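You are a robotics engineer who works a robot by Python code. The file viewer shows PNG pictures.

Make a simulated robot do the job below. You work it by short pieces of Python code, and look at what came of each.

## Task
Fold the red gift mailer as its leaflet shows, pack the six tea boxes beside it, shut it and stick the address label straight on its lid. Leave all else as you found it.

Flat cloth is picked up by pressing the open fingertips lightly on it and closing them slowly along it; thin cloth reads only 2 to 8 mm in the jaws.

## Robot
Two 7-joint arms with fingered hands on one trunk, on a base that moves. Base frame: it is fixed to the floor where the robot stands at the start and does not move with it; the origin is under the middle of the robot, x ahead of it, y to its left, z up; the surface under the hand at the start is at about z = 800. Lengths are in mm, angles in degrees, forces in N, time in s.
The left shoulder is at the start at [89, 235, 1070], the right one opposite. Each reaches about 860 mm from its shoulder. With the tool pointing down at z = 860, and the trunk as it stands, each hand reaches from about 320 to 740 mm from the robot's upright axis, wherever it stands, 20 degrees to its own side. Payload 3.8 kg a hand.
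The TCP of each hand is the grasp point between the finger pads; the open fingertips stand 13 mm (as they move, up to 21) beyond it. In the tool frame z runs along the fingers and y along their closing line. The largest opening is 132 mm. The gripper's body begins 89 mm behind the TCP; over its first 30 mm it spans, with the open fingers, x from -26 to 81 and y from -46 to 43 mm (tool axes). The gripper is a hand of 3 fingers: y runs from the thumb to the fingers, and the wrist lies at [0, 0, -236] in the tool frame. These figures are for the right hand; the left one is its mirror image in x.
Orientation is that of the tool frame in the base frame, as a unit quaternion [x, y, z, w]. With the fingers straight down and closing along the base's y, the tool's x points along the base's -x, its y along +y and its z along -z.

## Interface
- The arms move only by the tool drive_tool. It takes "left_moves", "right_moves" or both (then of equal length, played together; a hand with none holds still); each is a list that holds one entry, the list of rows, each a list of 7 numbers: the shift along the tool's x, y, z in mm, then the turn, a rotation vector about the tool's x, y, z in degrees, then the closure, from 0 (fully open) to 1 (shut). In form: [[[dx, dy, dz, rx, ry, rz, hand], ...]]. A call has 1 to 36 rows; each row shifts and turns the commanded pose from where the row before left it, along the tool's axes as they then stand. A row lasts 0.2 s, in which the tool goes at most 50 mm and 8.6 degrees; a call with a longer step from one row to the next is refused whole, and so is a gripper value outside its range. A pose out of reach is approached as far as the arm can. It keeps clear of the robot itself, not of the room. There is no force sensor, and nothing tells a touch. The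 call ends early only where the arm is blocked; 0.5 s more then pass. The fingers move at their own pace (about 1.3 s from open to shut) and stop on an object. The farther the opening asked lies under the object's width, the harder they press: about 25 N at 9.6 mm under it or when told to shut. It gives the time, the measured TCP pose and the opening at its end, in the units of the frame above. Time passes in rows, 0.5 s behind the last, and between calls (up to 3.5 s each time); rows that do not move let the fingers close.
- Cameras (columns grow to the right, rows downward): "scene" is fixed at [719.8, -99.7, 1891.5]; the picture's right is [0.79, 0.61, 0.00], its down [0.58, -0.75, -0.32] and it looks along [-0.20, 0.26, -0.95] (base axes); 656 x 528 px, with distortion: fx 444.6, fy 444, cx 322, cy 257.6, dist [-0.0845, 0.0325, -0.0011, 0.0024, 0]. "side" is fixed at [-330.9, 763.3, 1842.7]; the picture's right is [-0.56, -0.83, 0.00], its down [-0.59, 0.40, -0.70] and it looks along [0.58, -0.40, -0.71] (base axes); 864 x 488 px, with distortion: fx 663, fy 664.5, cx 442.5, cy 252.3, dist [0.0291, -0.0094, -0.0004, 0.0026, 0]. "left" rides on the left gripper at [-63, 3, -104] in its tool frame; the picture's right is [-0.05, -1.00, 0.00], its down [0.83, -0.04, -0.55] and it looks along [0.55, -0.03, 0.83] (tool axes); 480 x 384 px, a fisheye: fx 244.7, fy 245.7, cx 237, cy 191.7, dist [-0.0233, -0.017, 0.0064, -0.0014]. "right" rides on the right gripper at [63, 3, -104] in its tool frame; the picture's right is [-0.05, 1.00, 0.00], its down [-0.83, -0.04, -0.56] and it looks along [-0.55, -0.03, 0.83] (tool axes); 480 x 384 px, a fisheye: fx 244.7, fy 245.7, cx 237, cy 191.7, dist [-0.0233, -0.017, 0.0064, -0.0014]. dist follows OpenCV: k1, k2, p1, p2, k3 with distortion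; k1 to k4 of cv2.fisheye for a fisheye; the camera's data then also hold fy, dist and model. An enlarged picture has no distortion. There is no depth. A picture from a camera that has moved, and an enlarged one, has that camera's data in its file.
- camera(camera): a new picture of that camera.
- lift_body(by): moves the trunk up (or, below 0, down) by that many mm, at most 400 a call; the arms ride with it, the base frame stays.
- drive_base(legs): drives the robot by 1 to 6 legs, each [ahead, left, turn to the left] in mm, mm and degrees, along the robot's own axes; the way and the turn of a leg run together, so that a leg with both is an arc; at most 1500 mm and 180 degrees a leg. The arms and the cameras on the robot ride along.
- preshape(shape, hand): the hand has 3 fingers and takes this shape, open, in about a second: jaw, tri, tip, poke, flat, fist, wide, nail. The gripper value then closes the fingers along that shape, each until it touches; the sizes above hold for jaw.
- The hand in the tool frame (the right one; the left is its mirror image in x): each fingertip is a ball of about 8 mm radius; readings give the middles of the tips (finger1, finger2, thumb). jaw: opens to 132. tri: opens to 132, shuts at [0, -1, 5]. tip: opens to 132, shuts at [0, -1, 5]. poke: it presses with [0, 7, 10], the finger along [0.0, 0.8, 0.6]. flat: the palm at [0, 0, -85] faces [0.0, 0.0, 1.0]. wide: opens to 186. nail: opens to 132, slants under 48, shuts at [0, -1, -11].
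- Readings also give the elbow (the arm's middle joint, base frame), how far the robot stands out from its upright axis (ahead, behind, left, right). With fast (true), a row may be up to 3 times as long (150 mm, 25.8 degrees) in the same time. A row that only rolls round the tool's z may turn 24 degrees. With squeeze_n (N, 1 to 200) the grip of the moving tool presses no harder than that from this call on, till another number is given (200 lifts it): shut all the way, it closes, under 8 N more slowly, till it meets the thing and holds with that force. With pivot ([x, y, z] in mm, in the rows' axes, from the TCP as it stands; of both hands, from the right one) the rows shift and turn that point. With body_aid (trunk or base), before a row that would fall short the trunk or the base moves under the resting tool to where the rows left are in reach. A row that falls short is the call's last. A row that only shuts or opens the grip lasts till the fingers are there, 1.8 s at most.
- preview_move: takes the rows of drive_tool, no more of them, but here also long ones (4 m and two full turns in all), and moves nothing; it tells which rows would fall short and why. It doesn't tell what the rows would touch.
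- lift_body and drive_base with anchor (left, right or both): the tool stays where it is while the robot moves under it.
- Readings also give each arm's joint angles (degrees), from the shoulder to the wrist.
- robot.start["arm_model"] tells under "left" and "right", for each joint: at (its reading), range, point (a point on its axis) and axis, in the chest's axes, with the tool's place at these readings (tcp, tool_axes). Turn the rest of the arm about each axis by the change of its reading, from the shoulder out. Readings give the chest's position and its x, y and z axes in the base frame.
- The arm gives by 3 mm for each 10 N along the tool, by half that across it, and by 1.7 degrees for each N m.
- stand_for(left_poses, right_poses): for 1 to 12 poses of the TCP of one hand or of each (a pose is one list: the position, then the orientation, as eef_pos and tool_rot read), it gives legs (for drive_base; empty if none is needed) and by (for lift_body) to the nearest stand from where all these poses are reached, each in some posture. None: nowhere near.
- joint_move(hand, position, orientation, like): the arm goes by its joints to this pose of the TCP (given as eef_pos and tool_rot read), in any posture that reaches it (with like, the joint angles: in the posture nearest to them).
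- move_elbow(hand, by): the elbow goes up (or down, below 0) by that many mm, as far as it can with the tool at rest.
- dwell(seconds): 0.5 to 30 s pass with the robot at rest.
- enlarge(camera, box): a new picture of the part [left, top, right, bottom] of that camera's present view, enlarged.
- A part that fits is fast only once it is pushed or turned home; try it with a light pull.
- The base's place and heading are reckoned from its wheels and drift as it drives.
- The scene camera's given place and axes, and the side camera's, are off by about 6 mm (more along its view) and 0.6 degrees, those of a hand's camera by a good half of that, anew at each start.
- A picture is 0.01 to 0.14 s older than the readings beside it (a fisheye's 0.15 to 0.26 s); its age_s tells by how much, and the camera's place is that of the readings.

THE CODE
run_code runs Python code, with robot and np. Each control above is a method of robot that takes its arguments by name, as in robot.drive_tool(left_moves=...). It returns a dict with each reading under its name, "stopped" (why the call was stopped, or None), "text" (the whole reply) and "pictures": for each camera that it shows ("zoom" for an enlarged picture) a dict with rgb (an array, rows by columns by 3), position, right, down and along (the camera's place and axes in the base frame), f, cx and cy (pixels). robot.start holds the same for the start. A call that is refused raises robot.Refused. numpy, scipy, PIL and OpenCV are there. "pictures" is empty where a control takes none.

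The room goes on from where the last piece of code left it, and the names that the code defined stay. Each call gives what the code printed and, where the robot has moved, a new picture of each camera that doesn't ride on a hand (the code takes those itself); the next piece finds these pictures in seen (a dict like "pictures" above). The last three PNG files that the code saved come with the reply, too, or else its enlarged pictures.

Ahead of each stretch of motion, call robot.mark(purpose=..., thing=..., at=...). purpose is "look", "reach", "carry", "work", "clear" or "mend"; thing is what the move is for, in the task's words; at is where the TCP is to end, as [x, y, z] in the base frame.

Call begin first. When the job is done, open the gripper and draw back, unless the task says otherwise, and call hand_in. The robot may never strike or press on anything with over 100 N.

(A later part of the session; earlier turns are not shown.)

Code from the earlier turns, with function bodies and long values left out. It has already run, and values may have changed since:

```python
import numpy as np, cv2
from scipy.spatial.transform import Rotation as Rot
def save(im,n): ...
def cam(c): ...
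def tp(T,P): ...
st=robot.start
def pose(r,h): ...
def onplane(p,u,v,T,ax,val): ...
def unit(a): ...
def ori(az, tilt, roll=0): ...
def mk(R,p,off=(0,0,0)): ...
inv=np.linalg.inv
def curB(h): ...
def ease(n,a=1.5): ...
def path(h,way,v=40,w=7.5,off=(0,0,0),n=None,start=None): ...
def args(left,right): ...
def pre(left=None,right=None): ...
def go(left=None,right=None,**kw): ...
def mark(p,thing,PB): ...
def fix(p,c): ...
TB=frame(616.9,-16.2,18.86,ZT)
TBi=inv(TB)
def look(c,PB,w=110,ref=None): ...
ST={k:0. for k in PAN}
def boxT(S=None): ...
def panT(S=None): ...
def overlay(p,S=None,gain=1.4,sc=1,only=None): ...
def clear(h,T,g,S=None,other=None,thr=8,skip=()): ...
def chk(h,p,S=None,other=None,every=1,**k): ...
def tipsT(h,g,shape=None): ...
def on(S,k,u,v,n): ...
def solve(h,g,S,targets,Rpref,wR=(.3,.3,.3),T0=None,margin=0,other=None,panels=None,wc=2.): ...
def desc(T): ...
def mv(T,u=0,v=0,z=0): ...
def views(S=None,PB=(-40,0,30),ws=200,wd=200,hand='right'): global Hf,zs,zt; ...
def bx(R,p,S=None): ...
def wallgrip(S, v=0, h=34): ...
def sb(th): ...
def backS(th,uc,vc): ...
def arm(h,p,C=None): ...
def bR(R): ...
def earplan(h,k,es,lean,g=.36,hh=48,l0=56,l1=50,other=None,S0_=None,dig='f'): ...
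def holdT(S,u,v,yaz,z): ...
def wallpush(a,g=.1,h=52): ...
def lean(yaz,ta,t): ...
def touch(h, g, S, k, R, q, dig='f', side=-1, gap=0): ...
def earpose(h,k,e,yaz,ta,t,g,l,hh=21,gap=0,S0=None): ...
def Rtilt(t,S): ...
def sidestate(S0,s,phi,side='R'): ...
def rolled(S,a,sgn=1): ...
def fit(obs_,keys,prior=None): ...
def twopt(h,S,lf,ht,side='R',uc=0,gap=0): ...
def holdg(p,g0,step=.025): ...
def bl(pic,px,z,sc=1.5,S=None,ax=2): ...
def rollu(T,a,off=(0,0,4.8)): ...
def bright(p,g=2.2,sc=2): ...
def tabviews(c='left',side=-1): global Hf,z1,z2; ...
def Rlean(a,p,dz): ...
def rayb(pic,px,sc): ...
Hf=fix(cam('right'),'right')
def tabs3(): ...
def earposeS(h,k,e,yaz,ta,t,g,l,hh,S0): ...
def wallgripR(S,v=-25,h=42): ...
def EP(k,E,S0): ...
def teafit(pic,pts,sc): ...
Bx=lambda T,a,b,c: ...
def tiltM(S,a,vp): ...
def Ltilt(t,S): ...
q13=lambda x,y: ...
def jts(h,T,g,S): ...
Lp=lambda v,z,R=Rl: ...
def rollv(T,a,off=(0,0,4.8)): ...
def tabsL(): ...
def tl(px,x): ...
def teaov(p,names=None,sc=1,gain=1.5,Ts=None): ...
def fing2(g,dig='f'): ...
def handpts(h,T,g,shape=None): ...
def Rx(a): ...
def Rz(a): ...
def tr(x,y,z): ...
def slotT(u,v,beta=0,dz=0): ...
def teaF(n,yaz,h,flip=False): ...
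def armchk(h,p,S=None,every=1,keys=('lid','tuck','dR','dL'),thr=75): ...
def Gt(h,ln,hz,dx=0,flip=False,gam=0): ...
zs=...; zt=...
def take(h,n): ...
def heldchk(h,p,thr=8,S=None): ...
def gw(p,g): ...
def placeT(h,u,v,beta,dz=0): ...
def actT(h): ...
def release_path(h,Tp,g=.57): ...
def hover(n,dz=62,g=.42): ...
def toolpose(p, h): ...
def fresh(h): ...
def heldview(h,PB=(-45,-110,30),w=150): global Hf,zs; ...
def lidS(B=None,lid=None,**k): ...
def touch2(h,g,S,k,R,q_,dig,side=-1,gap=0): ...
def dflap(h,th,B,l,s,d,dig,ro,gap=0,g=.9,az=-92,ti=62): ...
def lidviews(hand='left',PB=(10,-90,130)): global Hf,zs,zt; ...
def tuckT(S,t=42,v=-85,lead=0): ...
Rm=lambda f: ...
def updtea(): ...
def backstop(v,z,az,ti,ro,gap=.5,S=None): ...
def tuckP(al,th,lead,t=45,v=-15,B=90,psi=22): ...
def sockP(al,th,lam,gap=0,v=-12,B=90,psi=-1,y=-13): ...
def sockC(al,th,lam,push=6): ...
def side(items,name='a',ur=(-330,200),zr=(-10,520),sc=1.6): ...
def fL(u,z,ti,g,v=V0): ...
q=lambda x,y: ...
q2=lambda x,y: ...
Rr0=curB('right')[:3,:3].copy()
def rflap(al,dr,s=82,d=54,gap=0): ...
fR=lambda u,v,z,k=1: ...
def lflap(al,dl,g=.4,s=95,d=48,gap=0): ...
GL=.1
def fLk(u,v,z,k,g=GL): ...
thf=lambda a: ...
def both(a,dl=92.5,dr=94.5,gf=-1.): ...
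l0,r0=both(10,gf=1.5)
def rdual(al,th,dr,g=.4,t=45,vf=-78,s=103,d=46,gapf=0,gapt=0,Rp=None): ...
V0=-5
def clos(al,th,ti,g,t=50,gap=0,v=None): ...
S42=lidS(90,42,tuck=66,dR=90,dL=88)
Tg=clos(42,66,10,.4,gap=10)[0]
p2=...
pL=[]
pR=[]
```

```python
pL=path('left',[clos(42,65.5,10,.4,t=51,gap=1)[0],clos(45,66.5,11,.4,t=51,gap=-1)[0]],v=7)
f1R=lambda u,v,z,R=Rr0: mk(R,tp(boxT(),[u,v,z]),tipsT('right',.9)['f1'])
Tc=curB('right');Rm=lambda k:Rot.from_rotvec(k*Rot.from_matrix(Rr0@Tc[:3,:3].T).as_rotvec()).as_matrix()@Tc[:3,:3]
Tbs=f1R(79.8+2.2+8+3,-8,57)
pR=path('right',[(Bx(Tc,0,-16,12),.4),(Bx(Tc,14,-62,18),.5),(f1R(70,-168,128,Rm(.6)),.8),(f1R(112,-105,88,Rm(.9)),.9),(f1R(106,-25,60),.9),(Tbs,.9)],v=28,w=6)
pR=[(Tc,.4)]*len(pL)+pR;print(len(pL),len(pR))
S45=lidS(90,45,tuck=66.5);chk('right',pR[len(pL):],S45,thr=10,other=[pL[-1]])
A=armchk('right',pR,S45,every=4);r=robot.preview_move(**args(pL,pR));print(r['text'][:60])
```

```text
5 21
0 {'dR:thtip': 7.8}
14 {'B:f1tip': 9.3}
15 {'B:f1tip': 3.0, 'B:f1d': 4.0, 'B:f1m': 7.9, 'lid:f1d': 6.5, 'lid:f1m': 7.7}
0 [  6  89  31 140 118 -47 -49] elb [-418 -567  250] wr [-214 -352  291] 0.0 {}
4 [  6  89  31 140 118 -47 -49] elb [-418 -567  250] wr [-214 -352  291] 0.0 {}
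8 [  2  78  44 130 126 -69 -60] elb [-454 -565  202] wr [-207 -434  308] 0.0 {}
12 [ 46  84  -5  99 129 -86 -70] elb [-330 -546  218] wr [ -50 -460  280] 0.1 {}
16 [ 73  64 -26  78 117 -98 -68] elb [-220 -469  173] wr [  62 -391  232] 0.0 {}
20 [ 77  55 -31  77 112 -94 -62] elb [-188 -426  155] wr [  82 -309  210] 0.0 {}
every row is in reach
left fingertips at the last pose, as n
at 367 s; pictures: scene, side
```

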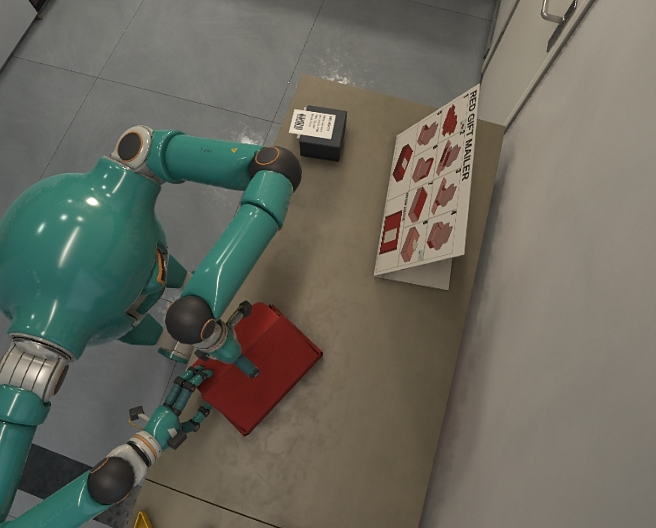

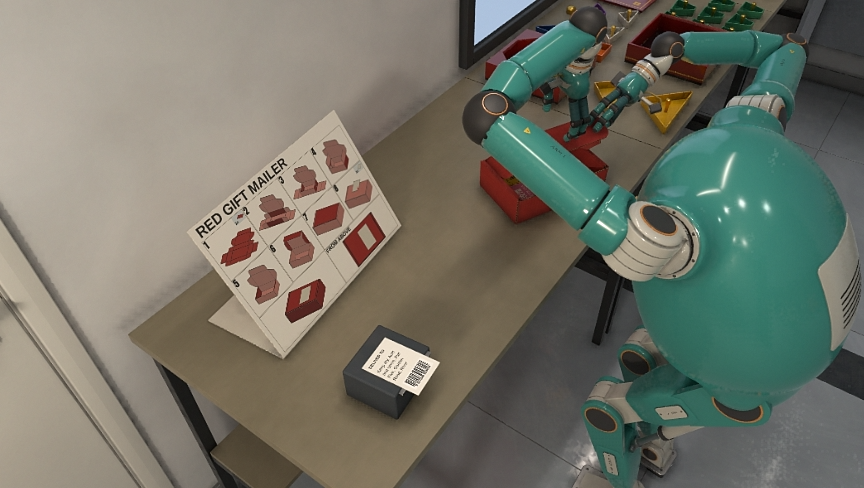

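```python
mark('work','mailer lid',pL[-1][0]);r=go(pL)
mark('reach','back wall of the mailer',Tbs);r=go(None,pR[5:])
ST.update(lid=45,tuck=66.5)
lidviews('left',on(ST,'lid',220,0,0))
```

```text
t 368.4
left tcp [-111.   -84.1  187.4] err [ 1.1 -0.2  0.8] rot [0.3 0.5 0.1] w 79.2 
   tips [[-148.3, -54.1, 173.7], [-158.1, -76.3, 174.0], [-67.3, -103.6, 192.5]] tool [[-12.3, 48.1, 5.1], [12.0, 47.9, 4.8], [0.0, -47.9, 3.7]] 
   q [133.  34. -68. 103. -81.  94.  76.] elbow [-124.  226.  377.]
right tcp [-155.3 -169.7  153.6] err [-1.1  0.4  0.2] rot [ 0.   0.1 -0. ] w 79.4 
   tips [[-174.9, -135.9, 182.7], [-150.9, -136.5, 189.2], [-145.1, -197.8, 113.9]] tool [[12.5, 46.9, 4.1], [-12.3, 46.9, 5.9], [0.1, -49.5, 4.2]] 
   q [  6.  89.  32. 140. 118. -47. -49.] elbow [-420. -566.  247.]
t 372.1
left tcp [-111.3  -83.6  187.7] err [0.7 0.4 1.1] rot [0.2 0.  0. ] w 79.6 
   tips [[-148.5, -53.5, 173.6], [-158.3, -75.7, 173.9], [-67.7, -103.1, 193.1]] tool [[-12.3, 48.1, 5.1], [12.0, 47.9, 4.8], [0.0, -47.9, 3.7]] 
   q [133.  34. -69. 103. -81.  93.  76.] elbow [-123.  227.  381.]
right tcp [  16.1 -150.2   48.1] err [ 0.4 -0.3 -0.5] rot [-0.1  0.1 -0.1] w 13.3 
   tips [[2.7, -138.5, 58.4], [25.4, -133.6, 52.7], [15.5, -158.7, 33.6]] tool [[12.2, 15.9, 4.6], [-11.7, 14.7, 5.5], [-0.2, -16.3, 4.3]] 
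   q [ 78.  57. -36.  78. 115. -92. -64.] elbow [-190. -433.  168.]
at 372 s; pictures: scene, side, a.png, b.png, c.png
```

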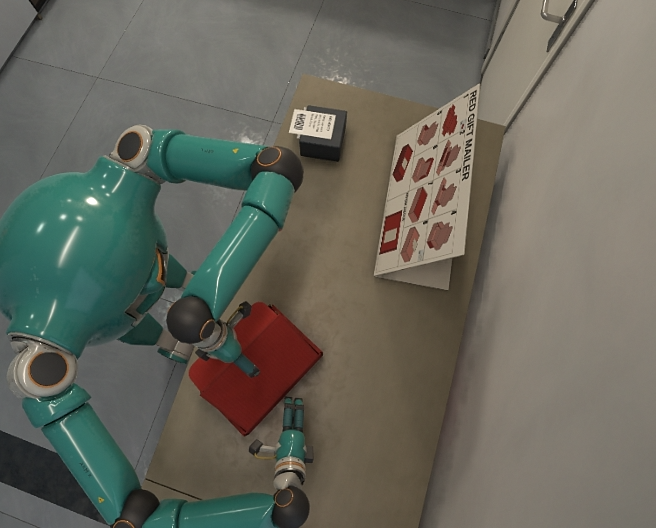

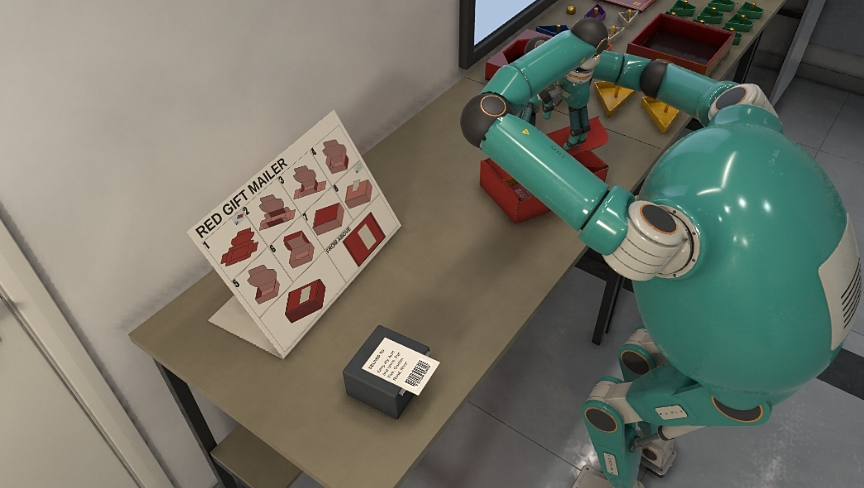

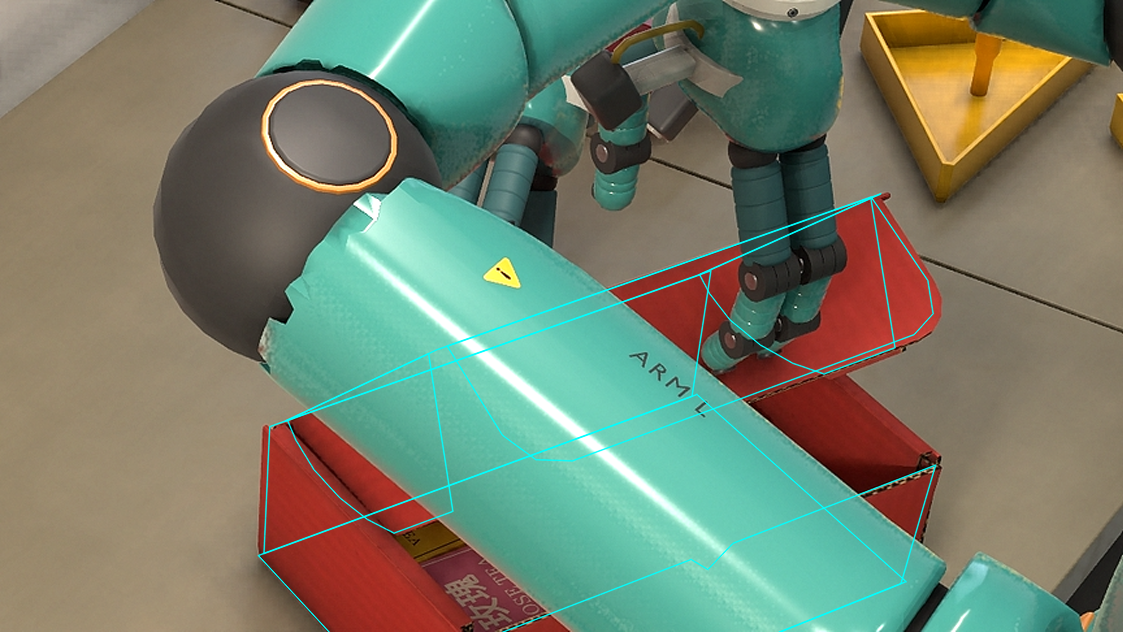

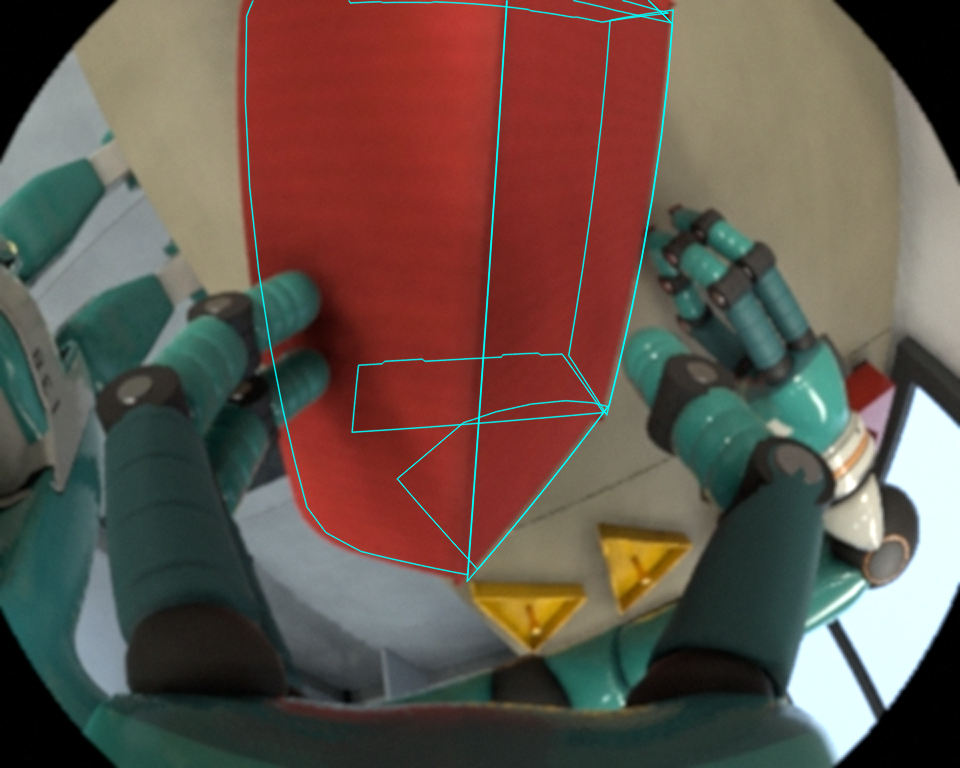

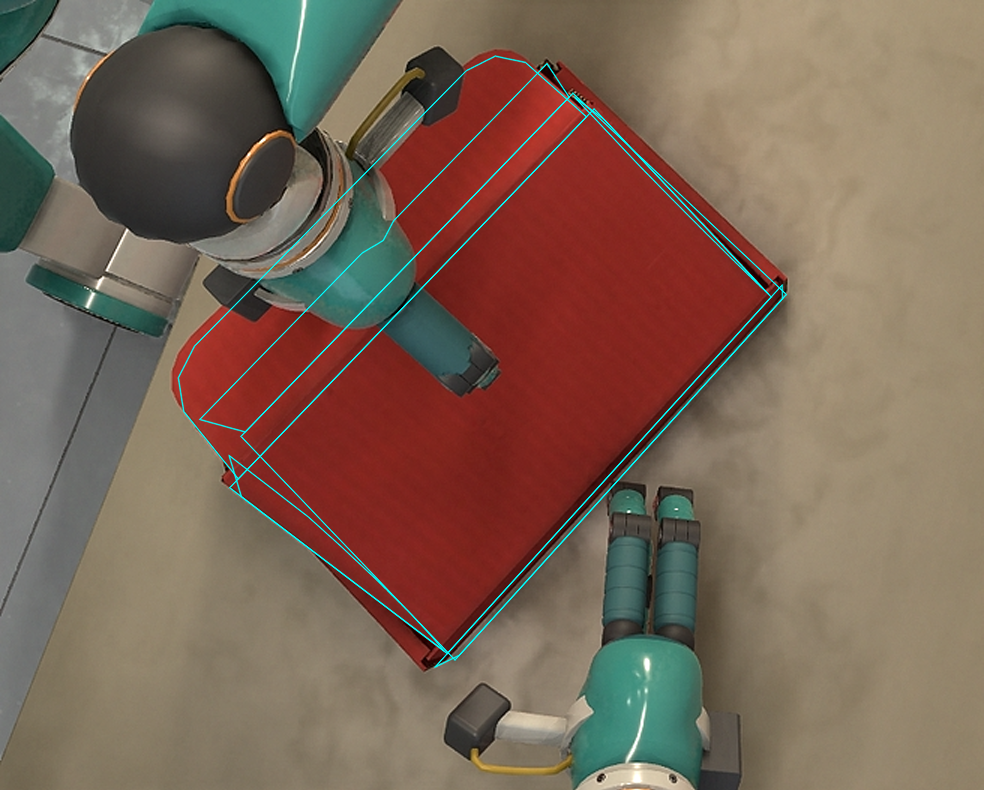

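```python
Wy=[clos(al,th,ti,.4,t=51,gap=gp)[0] for al,th,ti,gp in ((52,68.5,13,-1.3),(58,73,15,-2),(60.5,80,17,-3),(61,87,18,-4))]
pL=path('left',Wy,v=9,w=4);pR=path('right',[Bx(Tbs,-5,0,0)],n=len(pL));print(len(pL))
r=robot.preview_move(**args(pL,pR));print(r['text'][:30])
mark('work','tuck flap of the mailer lid',pL[-1][0]);r=go(pL,pR)
ST.update(lid=61,tuck=87)
lidviews('left',on(ST,'lid',260,0,0))
Bi=inv(boxT());print(tp(Bi@TBi@pose(st,'left'),st['left_fingertips']).round(1),tp(Bi@TBi@pose(st,'right'),st['right_fingertips']).round(1))
```

```text
9
every row is in reach
left fin
t 374.4
left tcp [-120.5  -80.6  127.9] err [ 0.  -0.4 -0.2] rot [ 0.3  0.4 -0.2] w 81.9 
   tips [[-157.2, -50.5, 107.4], [-167.2, -72.9, 107.7], [-77.9, -99.8, 138.8]] tool [[-12.3, 49.8, 5.8], [12.2, 49.7, 5.5], [0.0, -47.9, 3.7]] 
   q [128.  35. -74. 115. -93.  87.  85.] elbow [-117.  245.  358.]
right tcp [  10.4 -150.1   48.2] err [-0.8 -2.3 -0.4] rot [ 0.   0.  -0.1] w 13.4 
   tips [[-2.1, -139.9, 56.3], [19.8, -133.5, 52.8], [9.9, -158.6, 33.7]] tool [[11.3, 13.3, 4.9], [-11.7, 14.7, 5.5], [-0.2, -16.3, 4.3]] 
   q [ 78.  57. -36.  79. 115. -91. -63.] elbow [-193. -436.  168.]
[[-88.6   7.1 106.4]
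 [-88.6 -17.4 106.7]
 [  3.9  -5.5 137.8]] [[ 89.4 -11.1  55.3]
 [106.8   3.6  51.8]
 [108.  -23.4  32.7]]
at 374 s; pictures: scene, side, a.png, b.png, c.png
```

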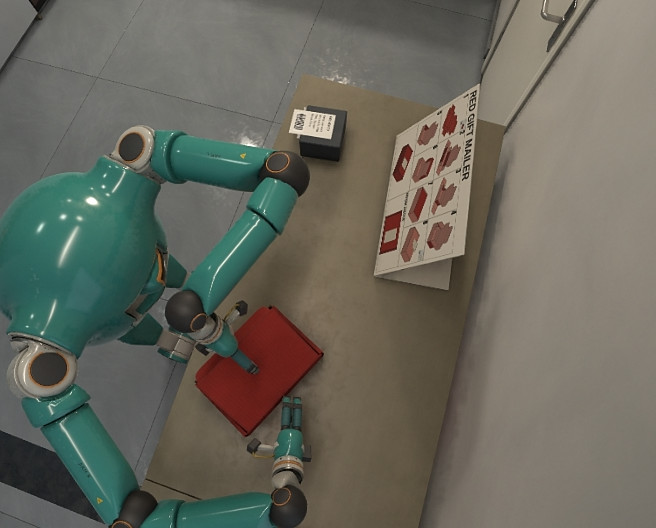

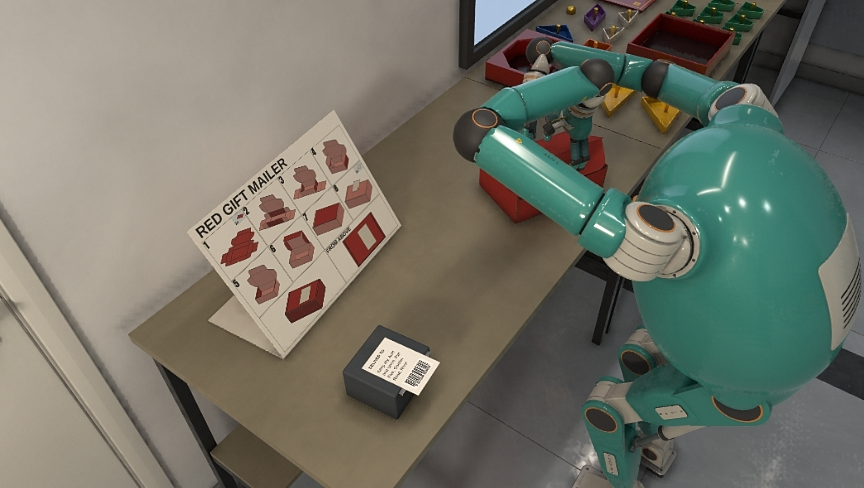

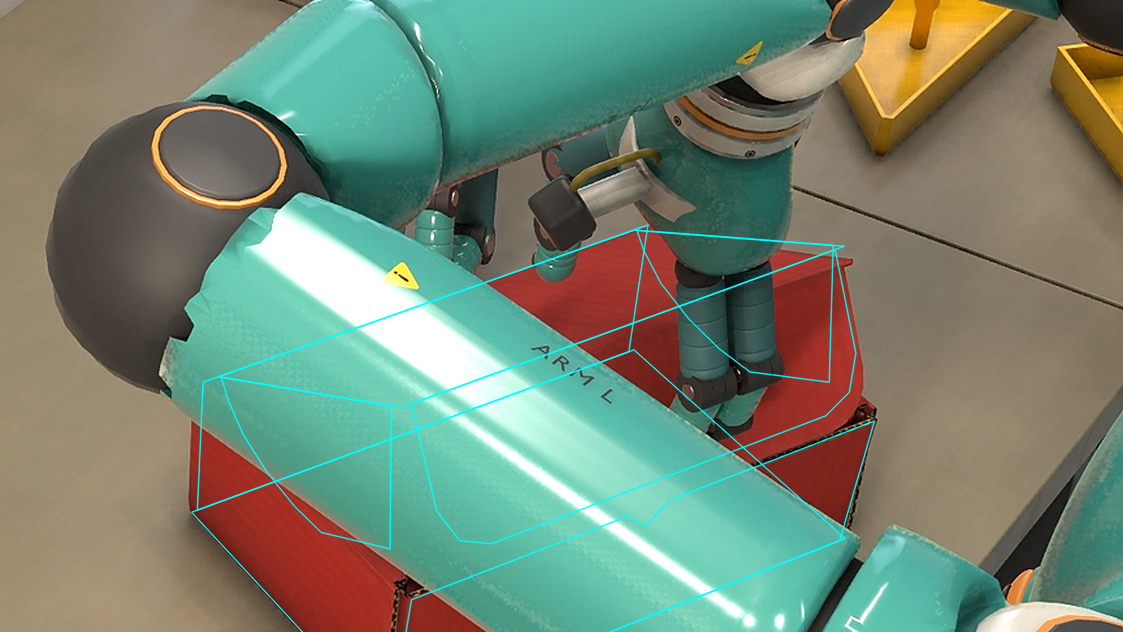

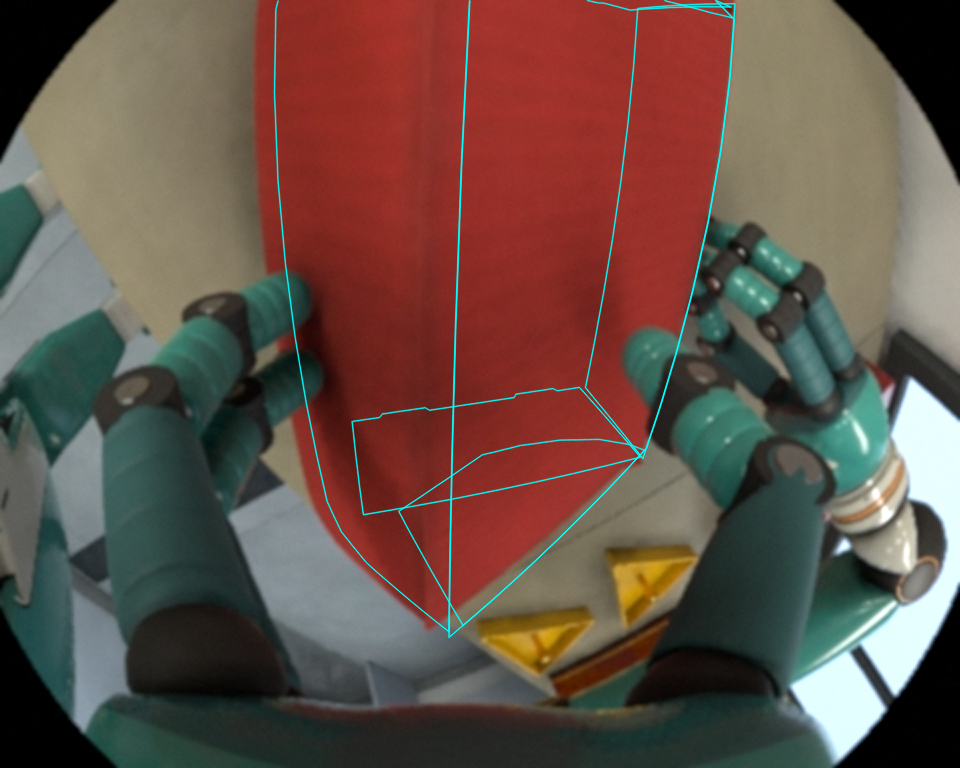

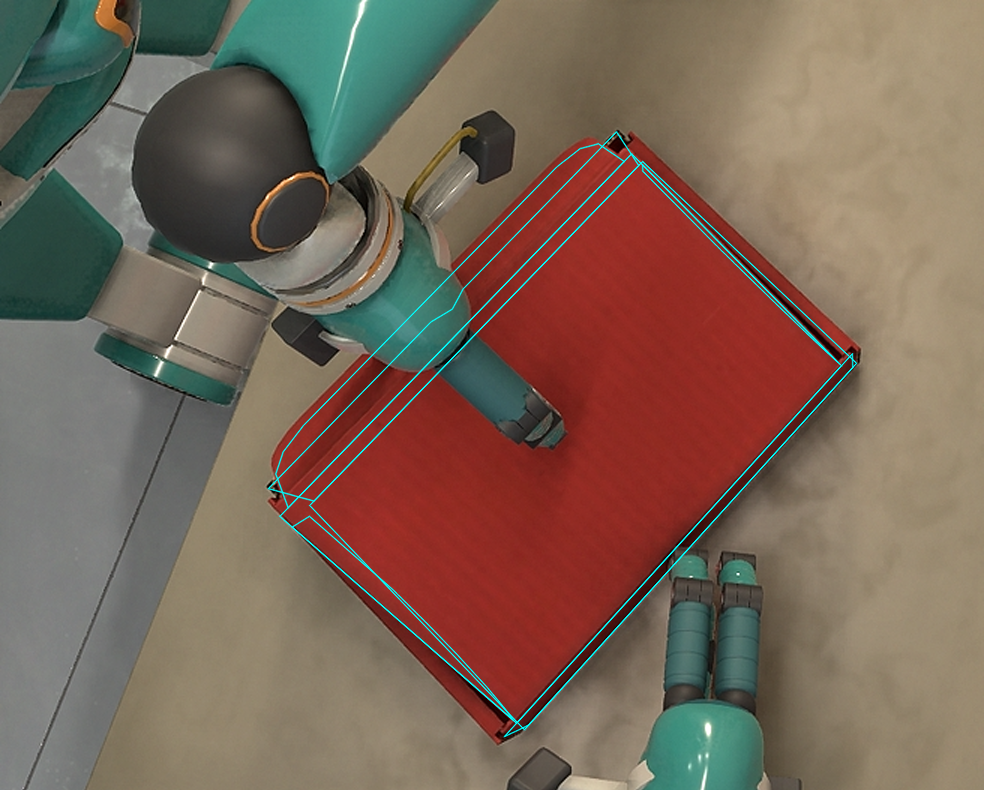

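```python
z1=look('side',on(ST,'floor',-70,-95,95),62);save(np.clip(z1['rgb']*1.7,0,255).astype(np.uint8),'a')
z3=look('scene',on(ST,'floor',-75,-105,90),40);save(cv2.resize(np.clip(z3['rgb']*2.0,0,255).astype(np.uint8),None,fx=1.5,fy=1.5,interpolation=cv2.INTER_CUBIC),'b')
z4=look('scene',on(ST,'floor',-75,105,90),40);save(cv2.resize(np.clip(z4['rgb']*2.0,0,255).astype(np.uint8),None,fx=1.5,fy=1.5,interpolation=cv2.INTER_CUBIC),'c')
```

```text
at 374 s; pictures: a.png, b.png, c.png
```

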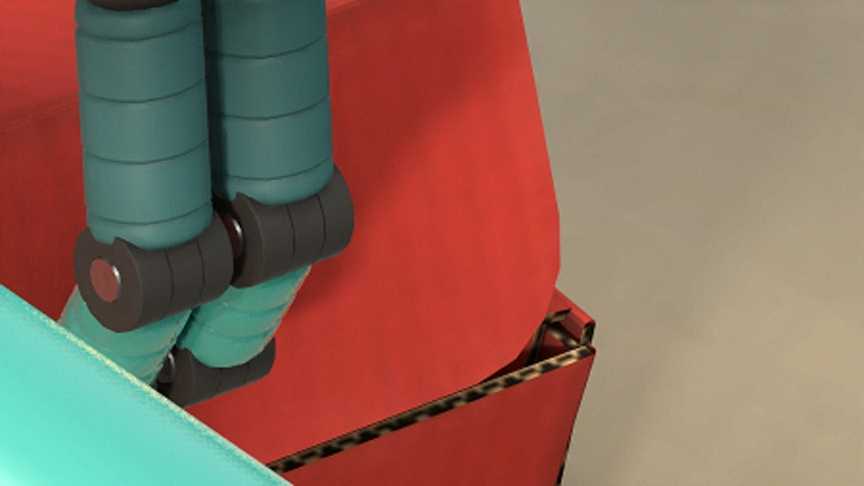

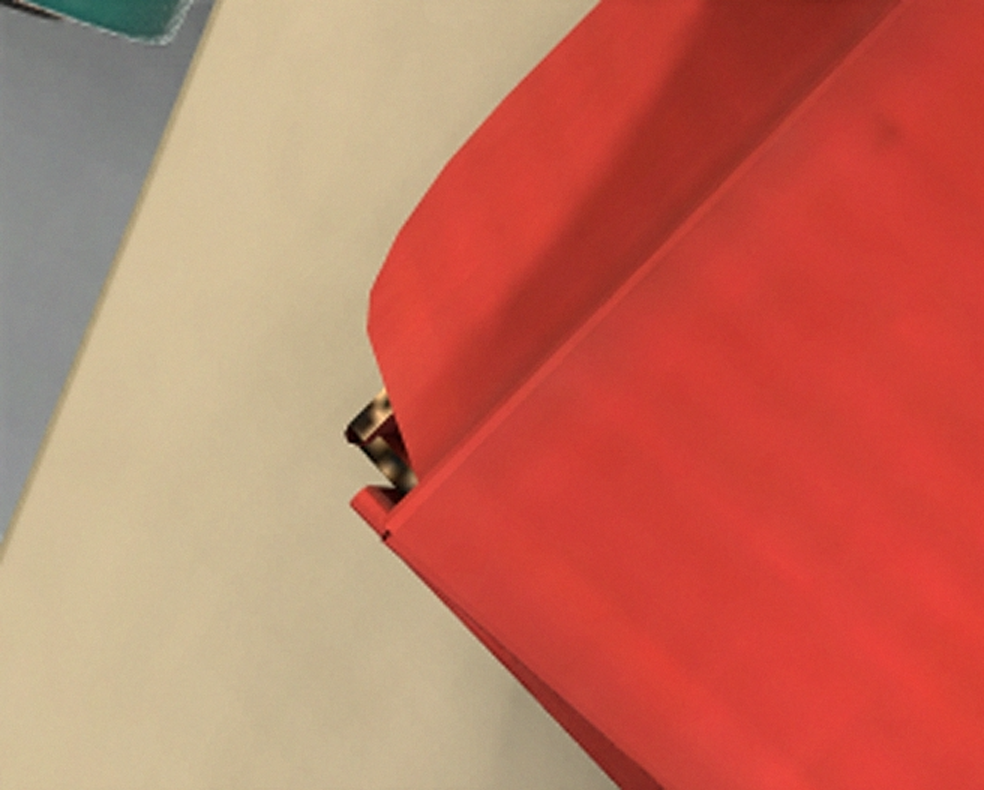

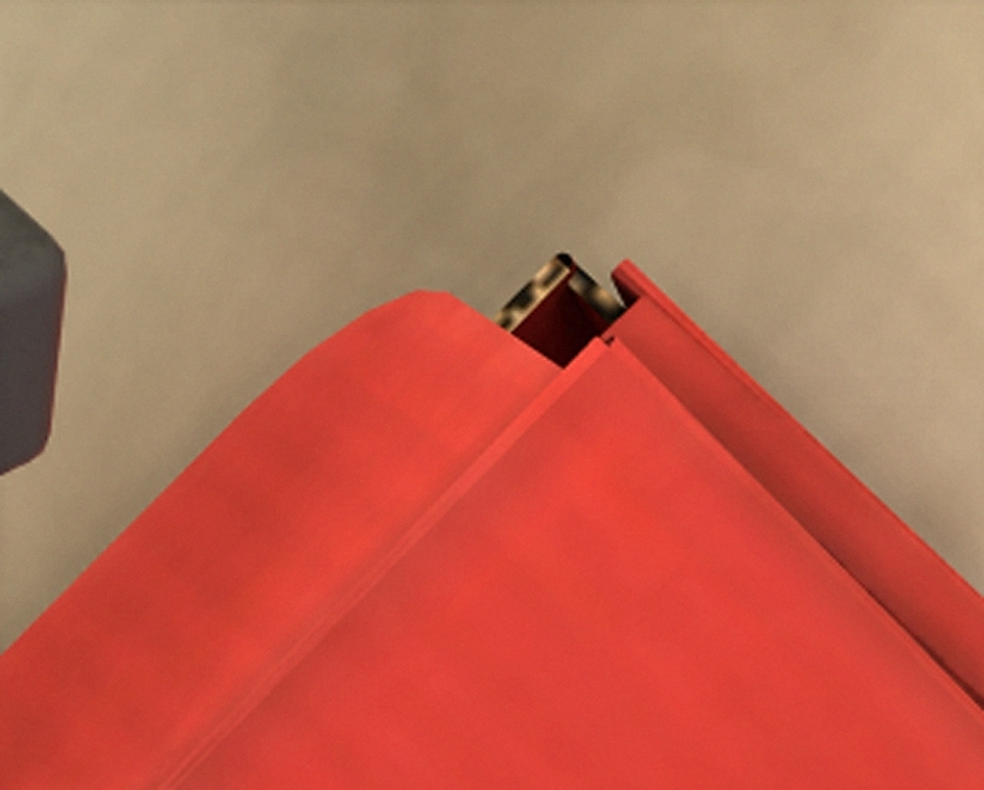

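```python
def uz(obs):
    A_=[];b=[];Bi=inv(TB@boxT())
    for p,px in obs:
        o=tp(Bi,p['position']);P=onplane(p,px[0],px[1],TB@boxT(),2,70);d=unit((P-o)[[0,2]]);n=np.array([d[1],-d[0]]);A_.append(n);b.append(n@o[[0,2]])
    return np.linalg.lstsq(np.array(A_),np.array(b),rcond=None)[0].round(1)
print('tuck edge',uz([(z1,(300,451)),(z3,q(520,84))]),uz([(z1,(440,397)),(z4,q(150,503))]),uz([(z1,(300,451)),(Hf,q2(262,250))]))
print('wall top outer',uz([(z1,(440,413)),(z3,q(365,409))]),uz([(z1,(440,413)),(z4,q(520,292))]))
print('wall top inner',uz([(z1,(440,401)),(z3,q(377,425))]),uz([(z1,(440,401)),(z4,q(532,310))]))
print('crease',uz([(zs,((850+.5)/1.3-.5,(260+.5)/1.3-.5)),(z3,q(392,530))]),uz([(z1,(40,108)),(z4,q(400,553))]))
ob=[(zs,'lid',(306.6,-112.2,-2.2),((852+.5)/1.3-.5,(260+.5)/1.3-.5)),(z3,'lid',(306.6,-112.2,-2.2),q(389,535)),(z4,'lid',(306.6,112.2,-2.2),q(606,345)),
(z3,'SR',(-79.8,-197,-2.2),q(352,501)),(z4,'SL',(-79.8,197,-2.2),q(627,260)),(zt,'SR',(79.8,-197,-2.2),q(499,743)),(zt,'SL',(79.8,197,-2.2),q(860,349)),
(z3,'F',(-151.7,-120.2,-2.2),q(345,432)),(z4,'F',(-151.7,120.2,-2.2),q(560,253)),(z1,'F',(-151.7,-120.2,-2.2),(594,352)),(z1,'SR',(-79.8,-197,-2.2),(594,322)),
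(z1,'tuck',(352,-107.2,-2.2),(560,250)),(z3,'tuck',(352,-107.2,-2.2),q(368,325)),(z4,'tuck',(352,107.2,-2.2),q(448,292))]
ST.update(lid=65,tuck=85);fit(ob,['u','v','yaw','F','lid','tuck'])
Bi=inv(boxT());print(tp(Bi,on(ST,'tuck',373,0,-2.2)),tp(Bi,on(ST,'F',-151.7,50,0)));print(tp(inv(panT()['tuck'])@TBi@pose(st,'left'),st['left_fingertips'])-[306.6,0,0])
print(tp(inv(panT()['lid'])@TBi@pose(st,'left'),st['left_fingertips'])-[152.5,0,0])
```

```text
tuck edge [-95.2  85.3] [-94.9  85. ] [-97.   87.3]
wall top outer [-86.3  72.1] [-85.6  71.3]
wall top inner [-84.2  72.5] [-83.3  71.5]
crease [-59.9 143.1] [-59.1 143.7]
{'u': -79.4, 'v': -93.1, 'yaw': -24.3, 'F': 87.2, 'lid': 64.8, 'tuck': 84.3} res [-2.   2.3  1.   0.5  0.7  1.  -1.2  0.7  0.1 -0.7 -2.6  0.8 -0.5 -1.5  0.3 -0.3 -0.3  0.4 -0.7  0.7  0.2 -0.6 -0.9 -1.7  0.1 -0.4 -0.9  0.2]
[-95.6   0.   82.5] [-83.3  50.   71.8]
[[ 42.1   6.7  -8.3]
 [ 41.9 -17.8  -8.4]
 [-32.3  -5.5  55. ]]
[[166.5   6.7  41.1]
 [166.6 -17.8  40.8]
 [ 96.1  -5.5 -26.7]]
at 374 s; pictures: none, as the robot has not moved
```

```python
def fp(al,th,t=42): return on(lidS(90,al,tuck=th),'tuck',306.6+t,V0,-8.3)
Tc=curB('left');P0=fp(64.8,84.3)
Wy=[Bx(mv(Tc,*(fp(al,th)-P0)),ex,0,0) for al,th,ex in((64.3,92,1),(64,100,2))]
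print(boxT()[:3,:3].T@(Wy[-1][:3,3]-Tc[:3,3]))
pL=path('left',Wy,n=5)
mark('work','tuck flap of the mailer lid',pL[-1][0]);r=go(pL)
ST.update(lid=64.3,tuck=100)
z1=look('side',on(ST,'floor',-70,-95,95),62);save(overlay(z1,ST,gain=1.7,only=['F','tuck']),'a')
z3=look('scene',on(ST,'floor',-75,-105,90),40);save(overlay(z3,ST,gain=2,sc=1.5,only=['F','tuck']),'b')
Hf=fix(cam('left'),'left');save(overlay(Hf,ST,sc=2,only=['lid','tuck','F']),'c')
Bi=inv(boxT());print(tp(Bi@TBi@pose(st,'left'),st['left_fingertips']).round(1),tp(Bi@TBi@pose(st,'right'),st['right_fingertips']).round(1))
```

```text
[12.1 -0.  -4.4]
t 375.9
left tcp [-110.9  -84.4  123.9] err [-1.4  0.8  0.2] rot [ 0.1  0.5 -0.2] w 80.2 
   tips [[-145.6, -55.0, 103.1], [-155.9, -77.4, 104.4], [-68.3, -103.6, 134.8]] tool [[-12.5, 47.9, 6.7], [12.1, 47.7, 5.4], [0.0, -47.9, 3.7]] 
   q [128.  34. -74. 113. -94.  86.  84.] elbow [-117.  238.  354.]
right tcp [  10.5 -150.6   48.3] err [-0.7 -2.7 -0.3] rot [ 0.   0.  -0.1] w 13.3 
   tips [[-2.1, -140.3, 56.4], [19.8, -134.0, 52.9], [9.9, -159.1, 33.8]] tool [[11.3, 13.3, 4.9], [-11.7, 14.7, 5.5], [-0.2, -16.3, 4.3]] 
   q [ 78.  57. -35.  79. 115. -91. -63.] elbow [-193. -436.  168.]
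[[-76.    7.4 102.1]
 [-76.2 -17.2 103.4]
 [ 14.5  -5.  133.8]] [[ 89.9 -11.2  55.4]
 [107.3   3.6  51.9]
 [108.6 -23.3  32.8]]
at 376 s; pictures: scene, side, a.png, b.png, c.png
```

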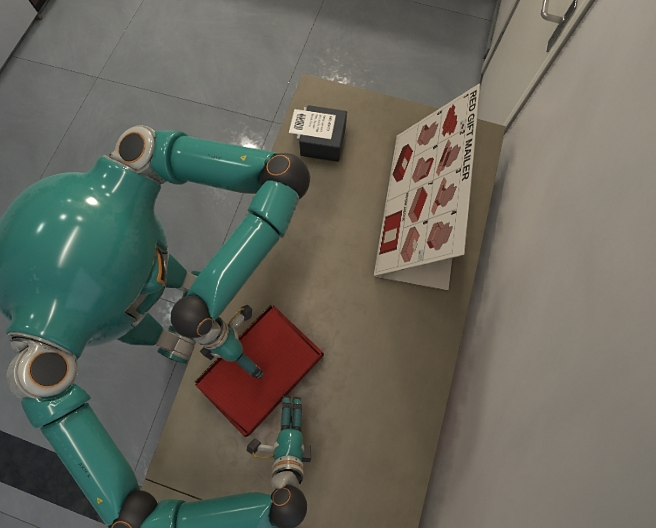

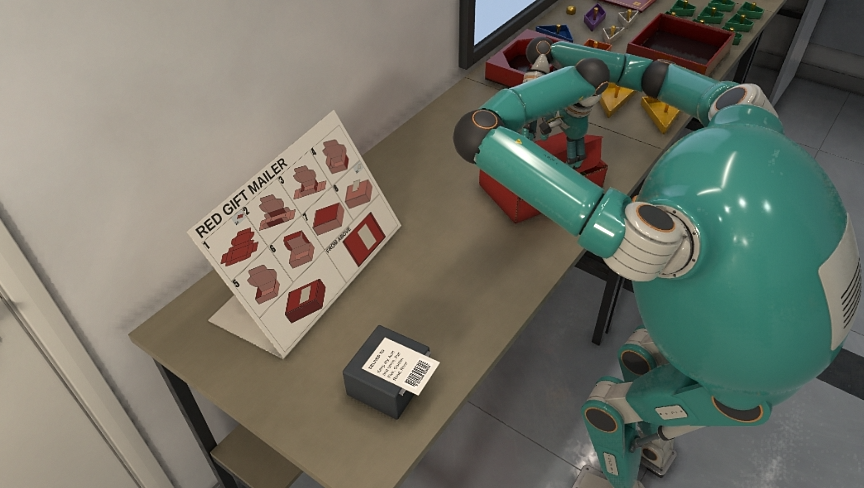

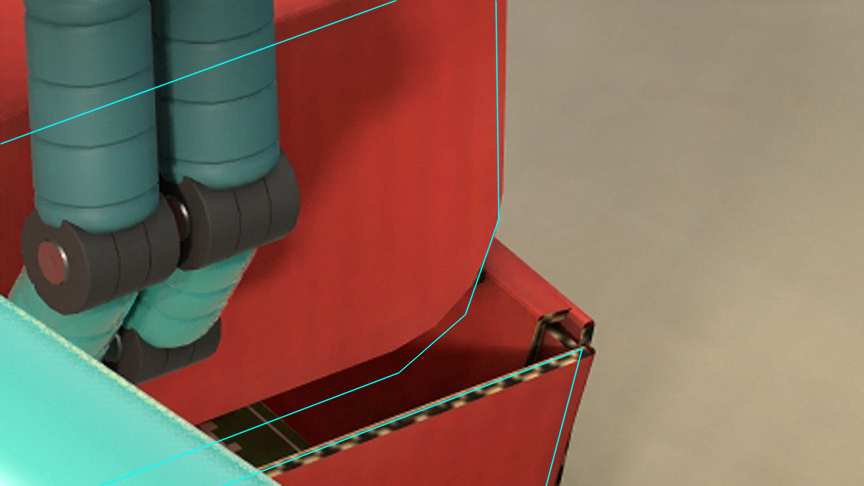

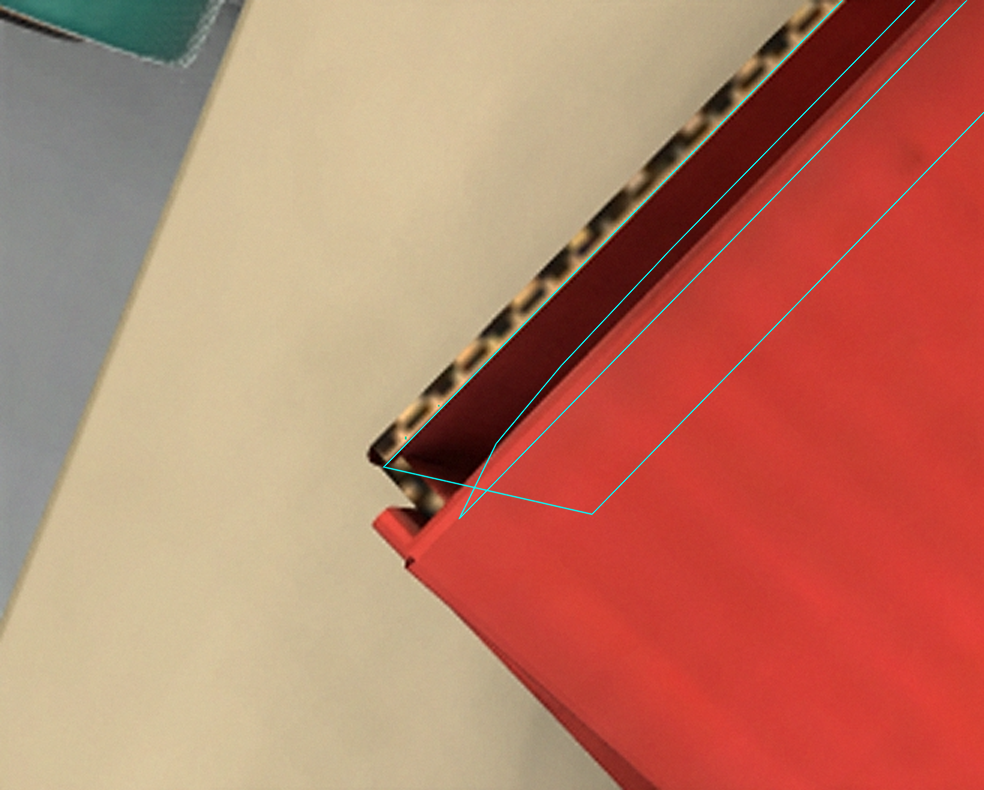

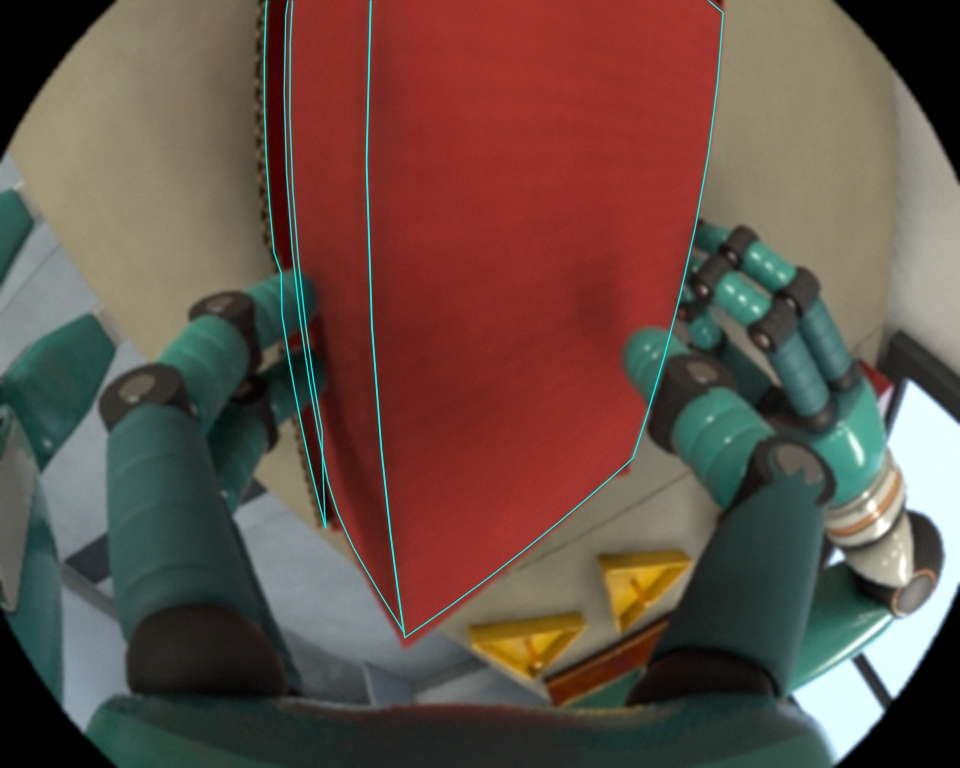

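```python
Tc=curB('left');Pc=tp(inv(boxT()),tp(Tc,tipsT('left',.4)['f']));print(Pc,desc(Tc))
d=Pc-np.array([-76.1,-5,102.7]);print(d)
def fC(u,z,ti,k=1): return fL(u+d[0]*k,z+d[2]*k,ti,.4,V0)
for al,th in((64.3,103),(66.5,100.5),(69,97.5),(71.5,94.5)):
    S=lidS(90,al,tuck=th);print(al,th,tp(inv(boxT()),fp(al,th)).round(1),tp(inv(boxT()),on(S,'tuck',372,0,-2.2)).round(1))
Wy=[fC(-77,96.5,17),fC(-78.5,90,15.5),fC(-80.5,84.5,13.5)]
for T,al in zip(Wy,(66.5,69,71.5)): print(clear('left',T,.4,lidS(90,al,tuck=97),thr=12))
pL=path('left',Wy,n=6)
mark('work','mailer lid',pL[-1][0]);r=go(pL)
ST.update(lid=71,tuck=95)
z1=look('side',on(ST,'floor',-70,-95,85),62);save(overlay(z1,ST,gain=1.7,only=['F','tuck','lid']),'a')
zt=look('scene',on(ST,'floor',0,0,80),170);save(overlay(zt,ST,gain=1.6,sc=1.5,only=['F','tuck','lid']),'b')
Hf=fix(cam('left'),'left');save(overlay(Hf,ST,sc=2,only=['lid','tuck','F']),'c')
Bi=inv(boxT());print(tp(Bi@TBi@pose(st,'left'),st['left_fingertips']).round(1),tp(Bi@TBi@pose(st,'right'),st['right_fingertips']).round(1))
```

```text
[-74.9  -5.4 103.1] tcp [-110.  -85.  124.] tilt 18 toward -24 yaz 156
[ 1.2 -0.4  0.4]
64.3 103 [-76.4  -5.  100.4] [-75.6  -0.   76.2]
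66.5 100.5 [-79.1  -5.   95.1] [-78.4  -0.   70.9]
69 97.5 [-81.9  -5.   89. ] [-81.5   0.   64.8]
71.5 94.5 [-84.6  -5.   82.9] [-84.3  -0.   58.7]
{'tuck:f1tip': -7.1, 'tuck:f1d': -2.3, 'tuck:f1m': 10.2, 'tuck:f2tip': -7.1, 'tuck:f2d': -2.3, 'tuck:f2m': 10.2}
{'F:f1tip': 11.9, 'F:f2tip': 11.5, 'lid:thtip': 8.6, 'tuck:f1tip': -6.4, 'tuck:f1d': -1.9, 'tuck:f1m': 10.0, 'tuck:f2tip': -6.4, 'tuck:f2d': -1.9, 'tuck:f2m': 10.0}
{'F:f1tip': 6.2, 'F:f1d': 9.9, 'F:f2tip': 5.6, 'F:f2d': 9.4, 'lid:thtip': 3.2, 'lid:thd': 7.8, 'tuck:f1tip': -4.8, 'tuck:f1d': -0.6, 'tuck:f1m': 10.4, 'tuck:f2tip': -4.8, 'tuck:f2d': -0.6, 'tuck:f2m': 10.4}
t 377.5
left tcp [-111.5  -84.2  100.1] err [ 0.7 -0.4 -1.9] rot [ 0.1  0.4 -0. ] w 78.5 
   tips [[-148.3, -54.4, 84.5], [-157.1, -76.2, 83.7], [-68.2, -103.7, 107.4]] tool [[-12.0, 48.2, 4.8], [11.5, 47.4, 5.8], [0.0, -47.9, 3.7]] 
   q [125.  33. -75. 110. -92.  86.  81.] elbow [-114.  233.  336.]
right tcp [  10.5 -150.6   48.1] err [-0.7 -2.7 -0.5] rot [-0.1 -0.  -0.2] w 13.6 
   tips [[-2.1, -140.3, 56.2], [19.8, -134.0, 52.7], [9.9, -159.1, 33.6]] tool [[11.3, 13.3, 4.9], [-11.7, 14.7, 5.5], [-0.2, -16.3, 4.3]] 
   q [ 78.  57. -36.  79. 115. -91. -63.] elbow [-193. -436.  168.]
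[[-78.8   6.9  83.5]
 [-77.8 -16.6  82.7]
 [ 14.6  -5.1 106.4]] [[ 89.9 -11.2  55.2]
 [107.3   3.6  51.7]
 [108.6 -23.4  32.6]]
at 378 s; pictures: scene, side, a.png, b.png, c.png
```

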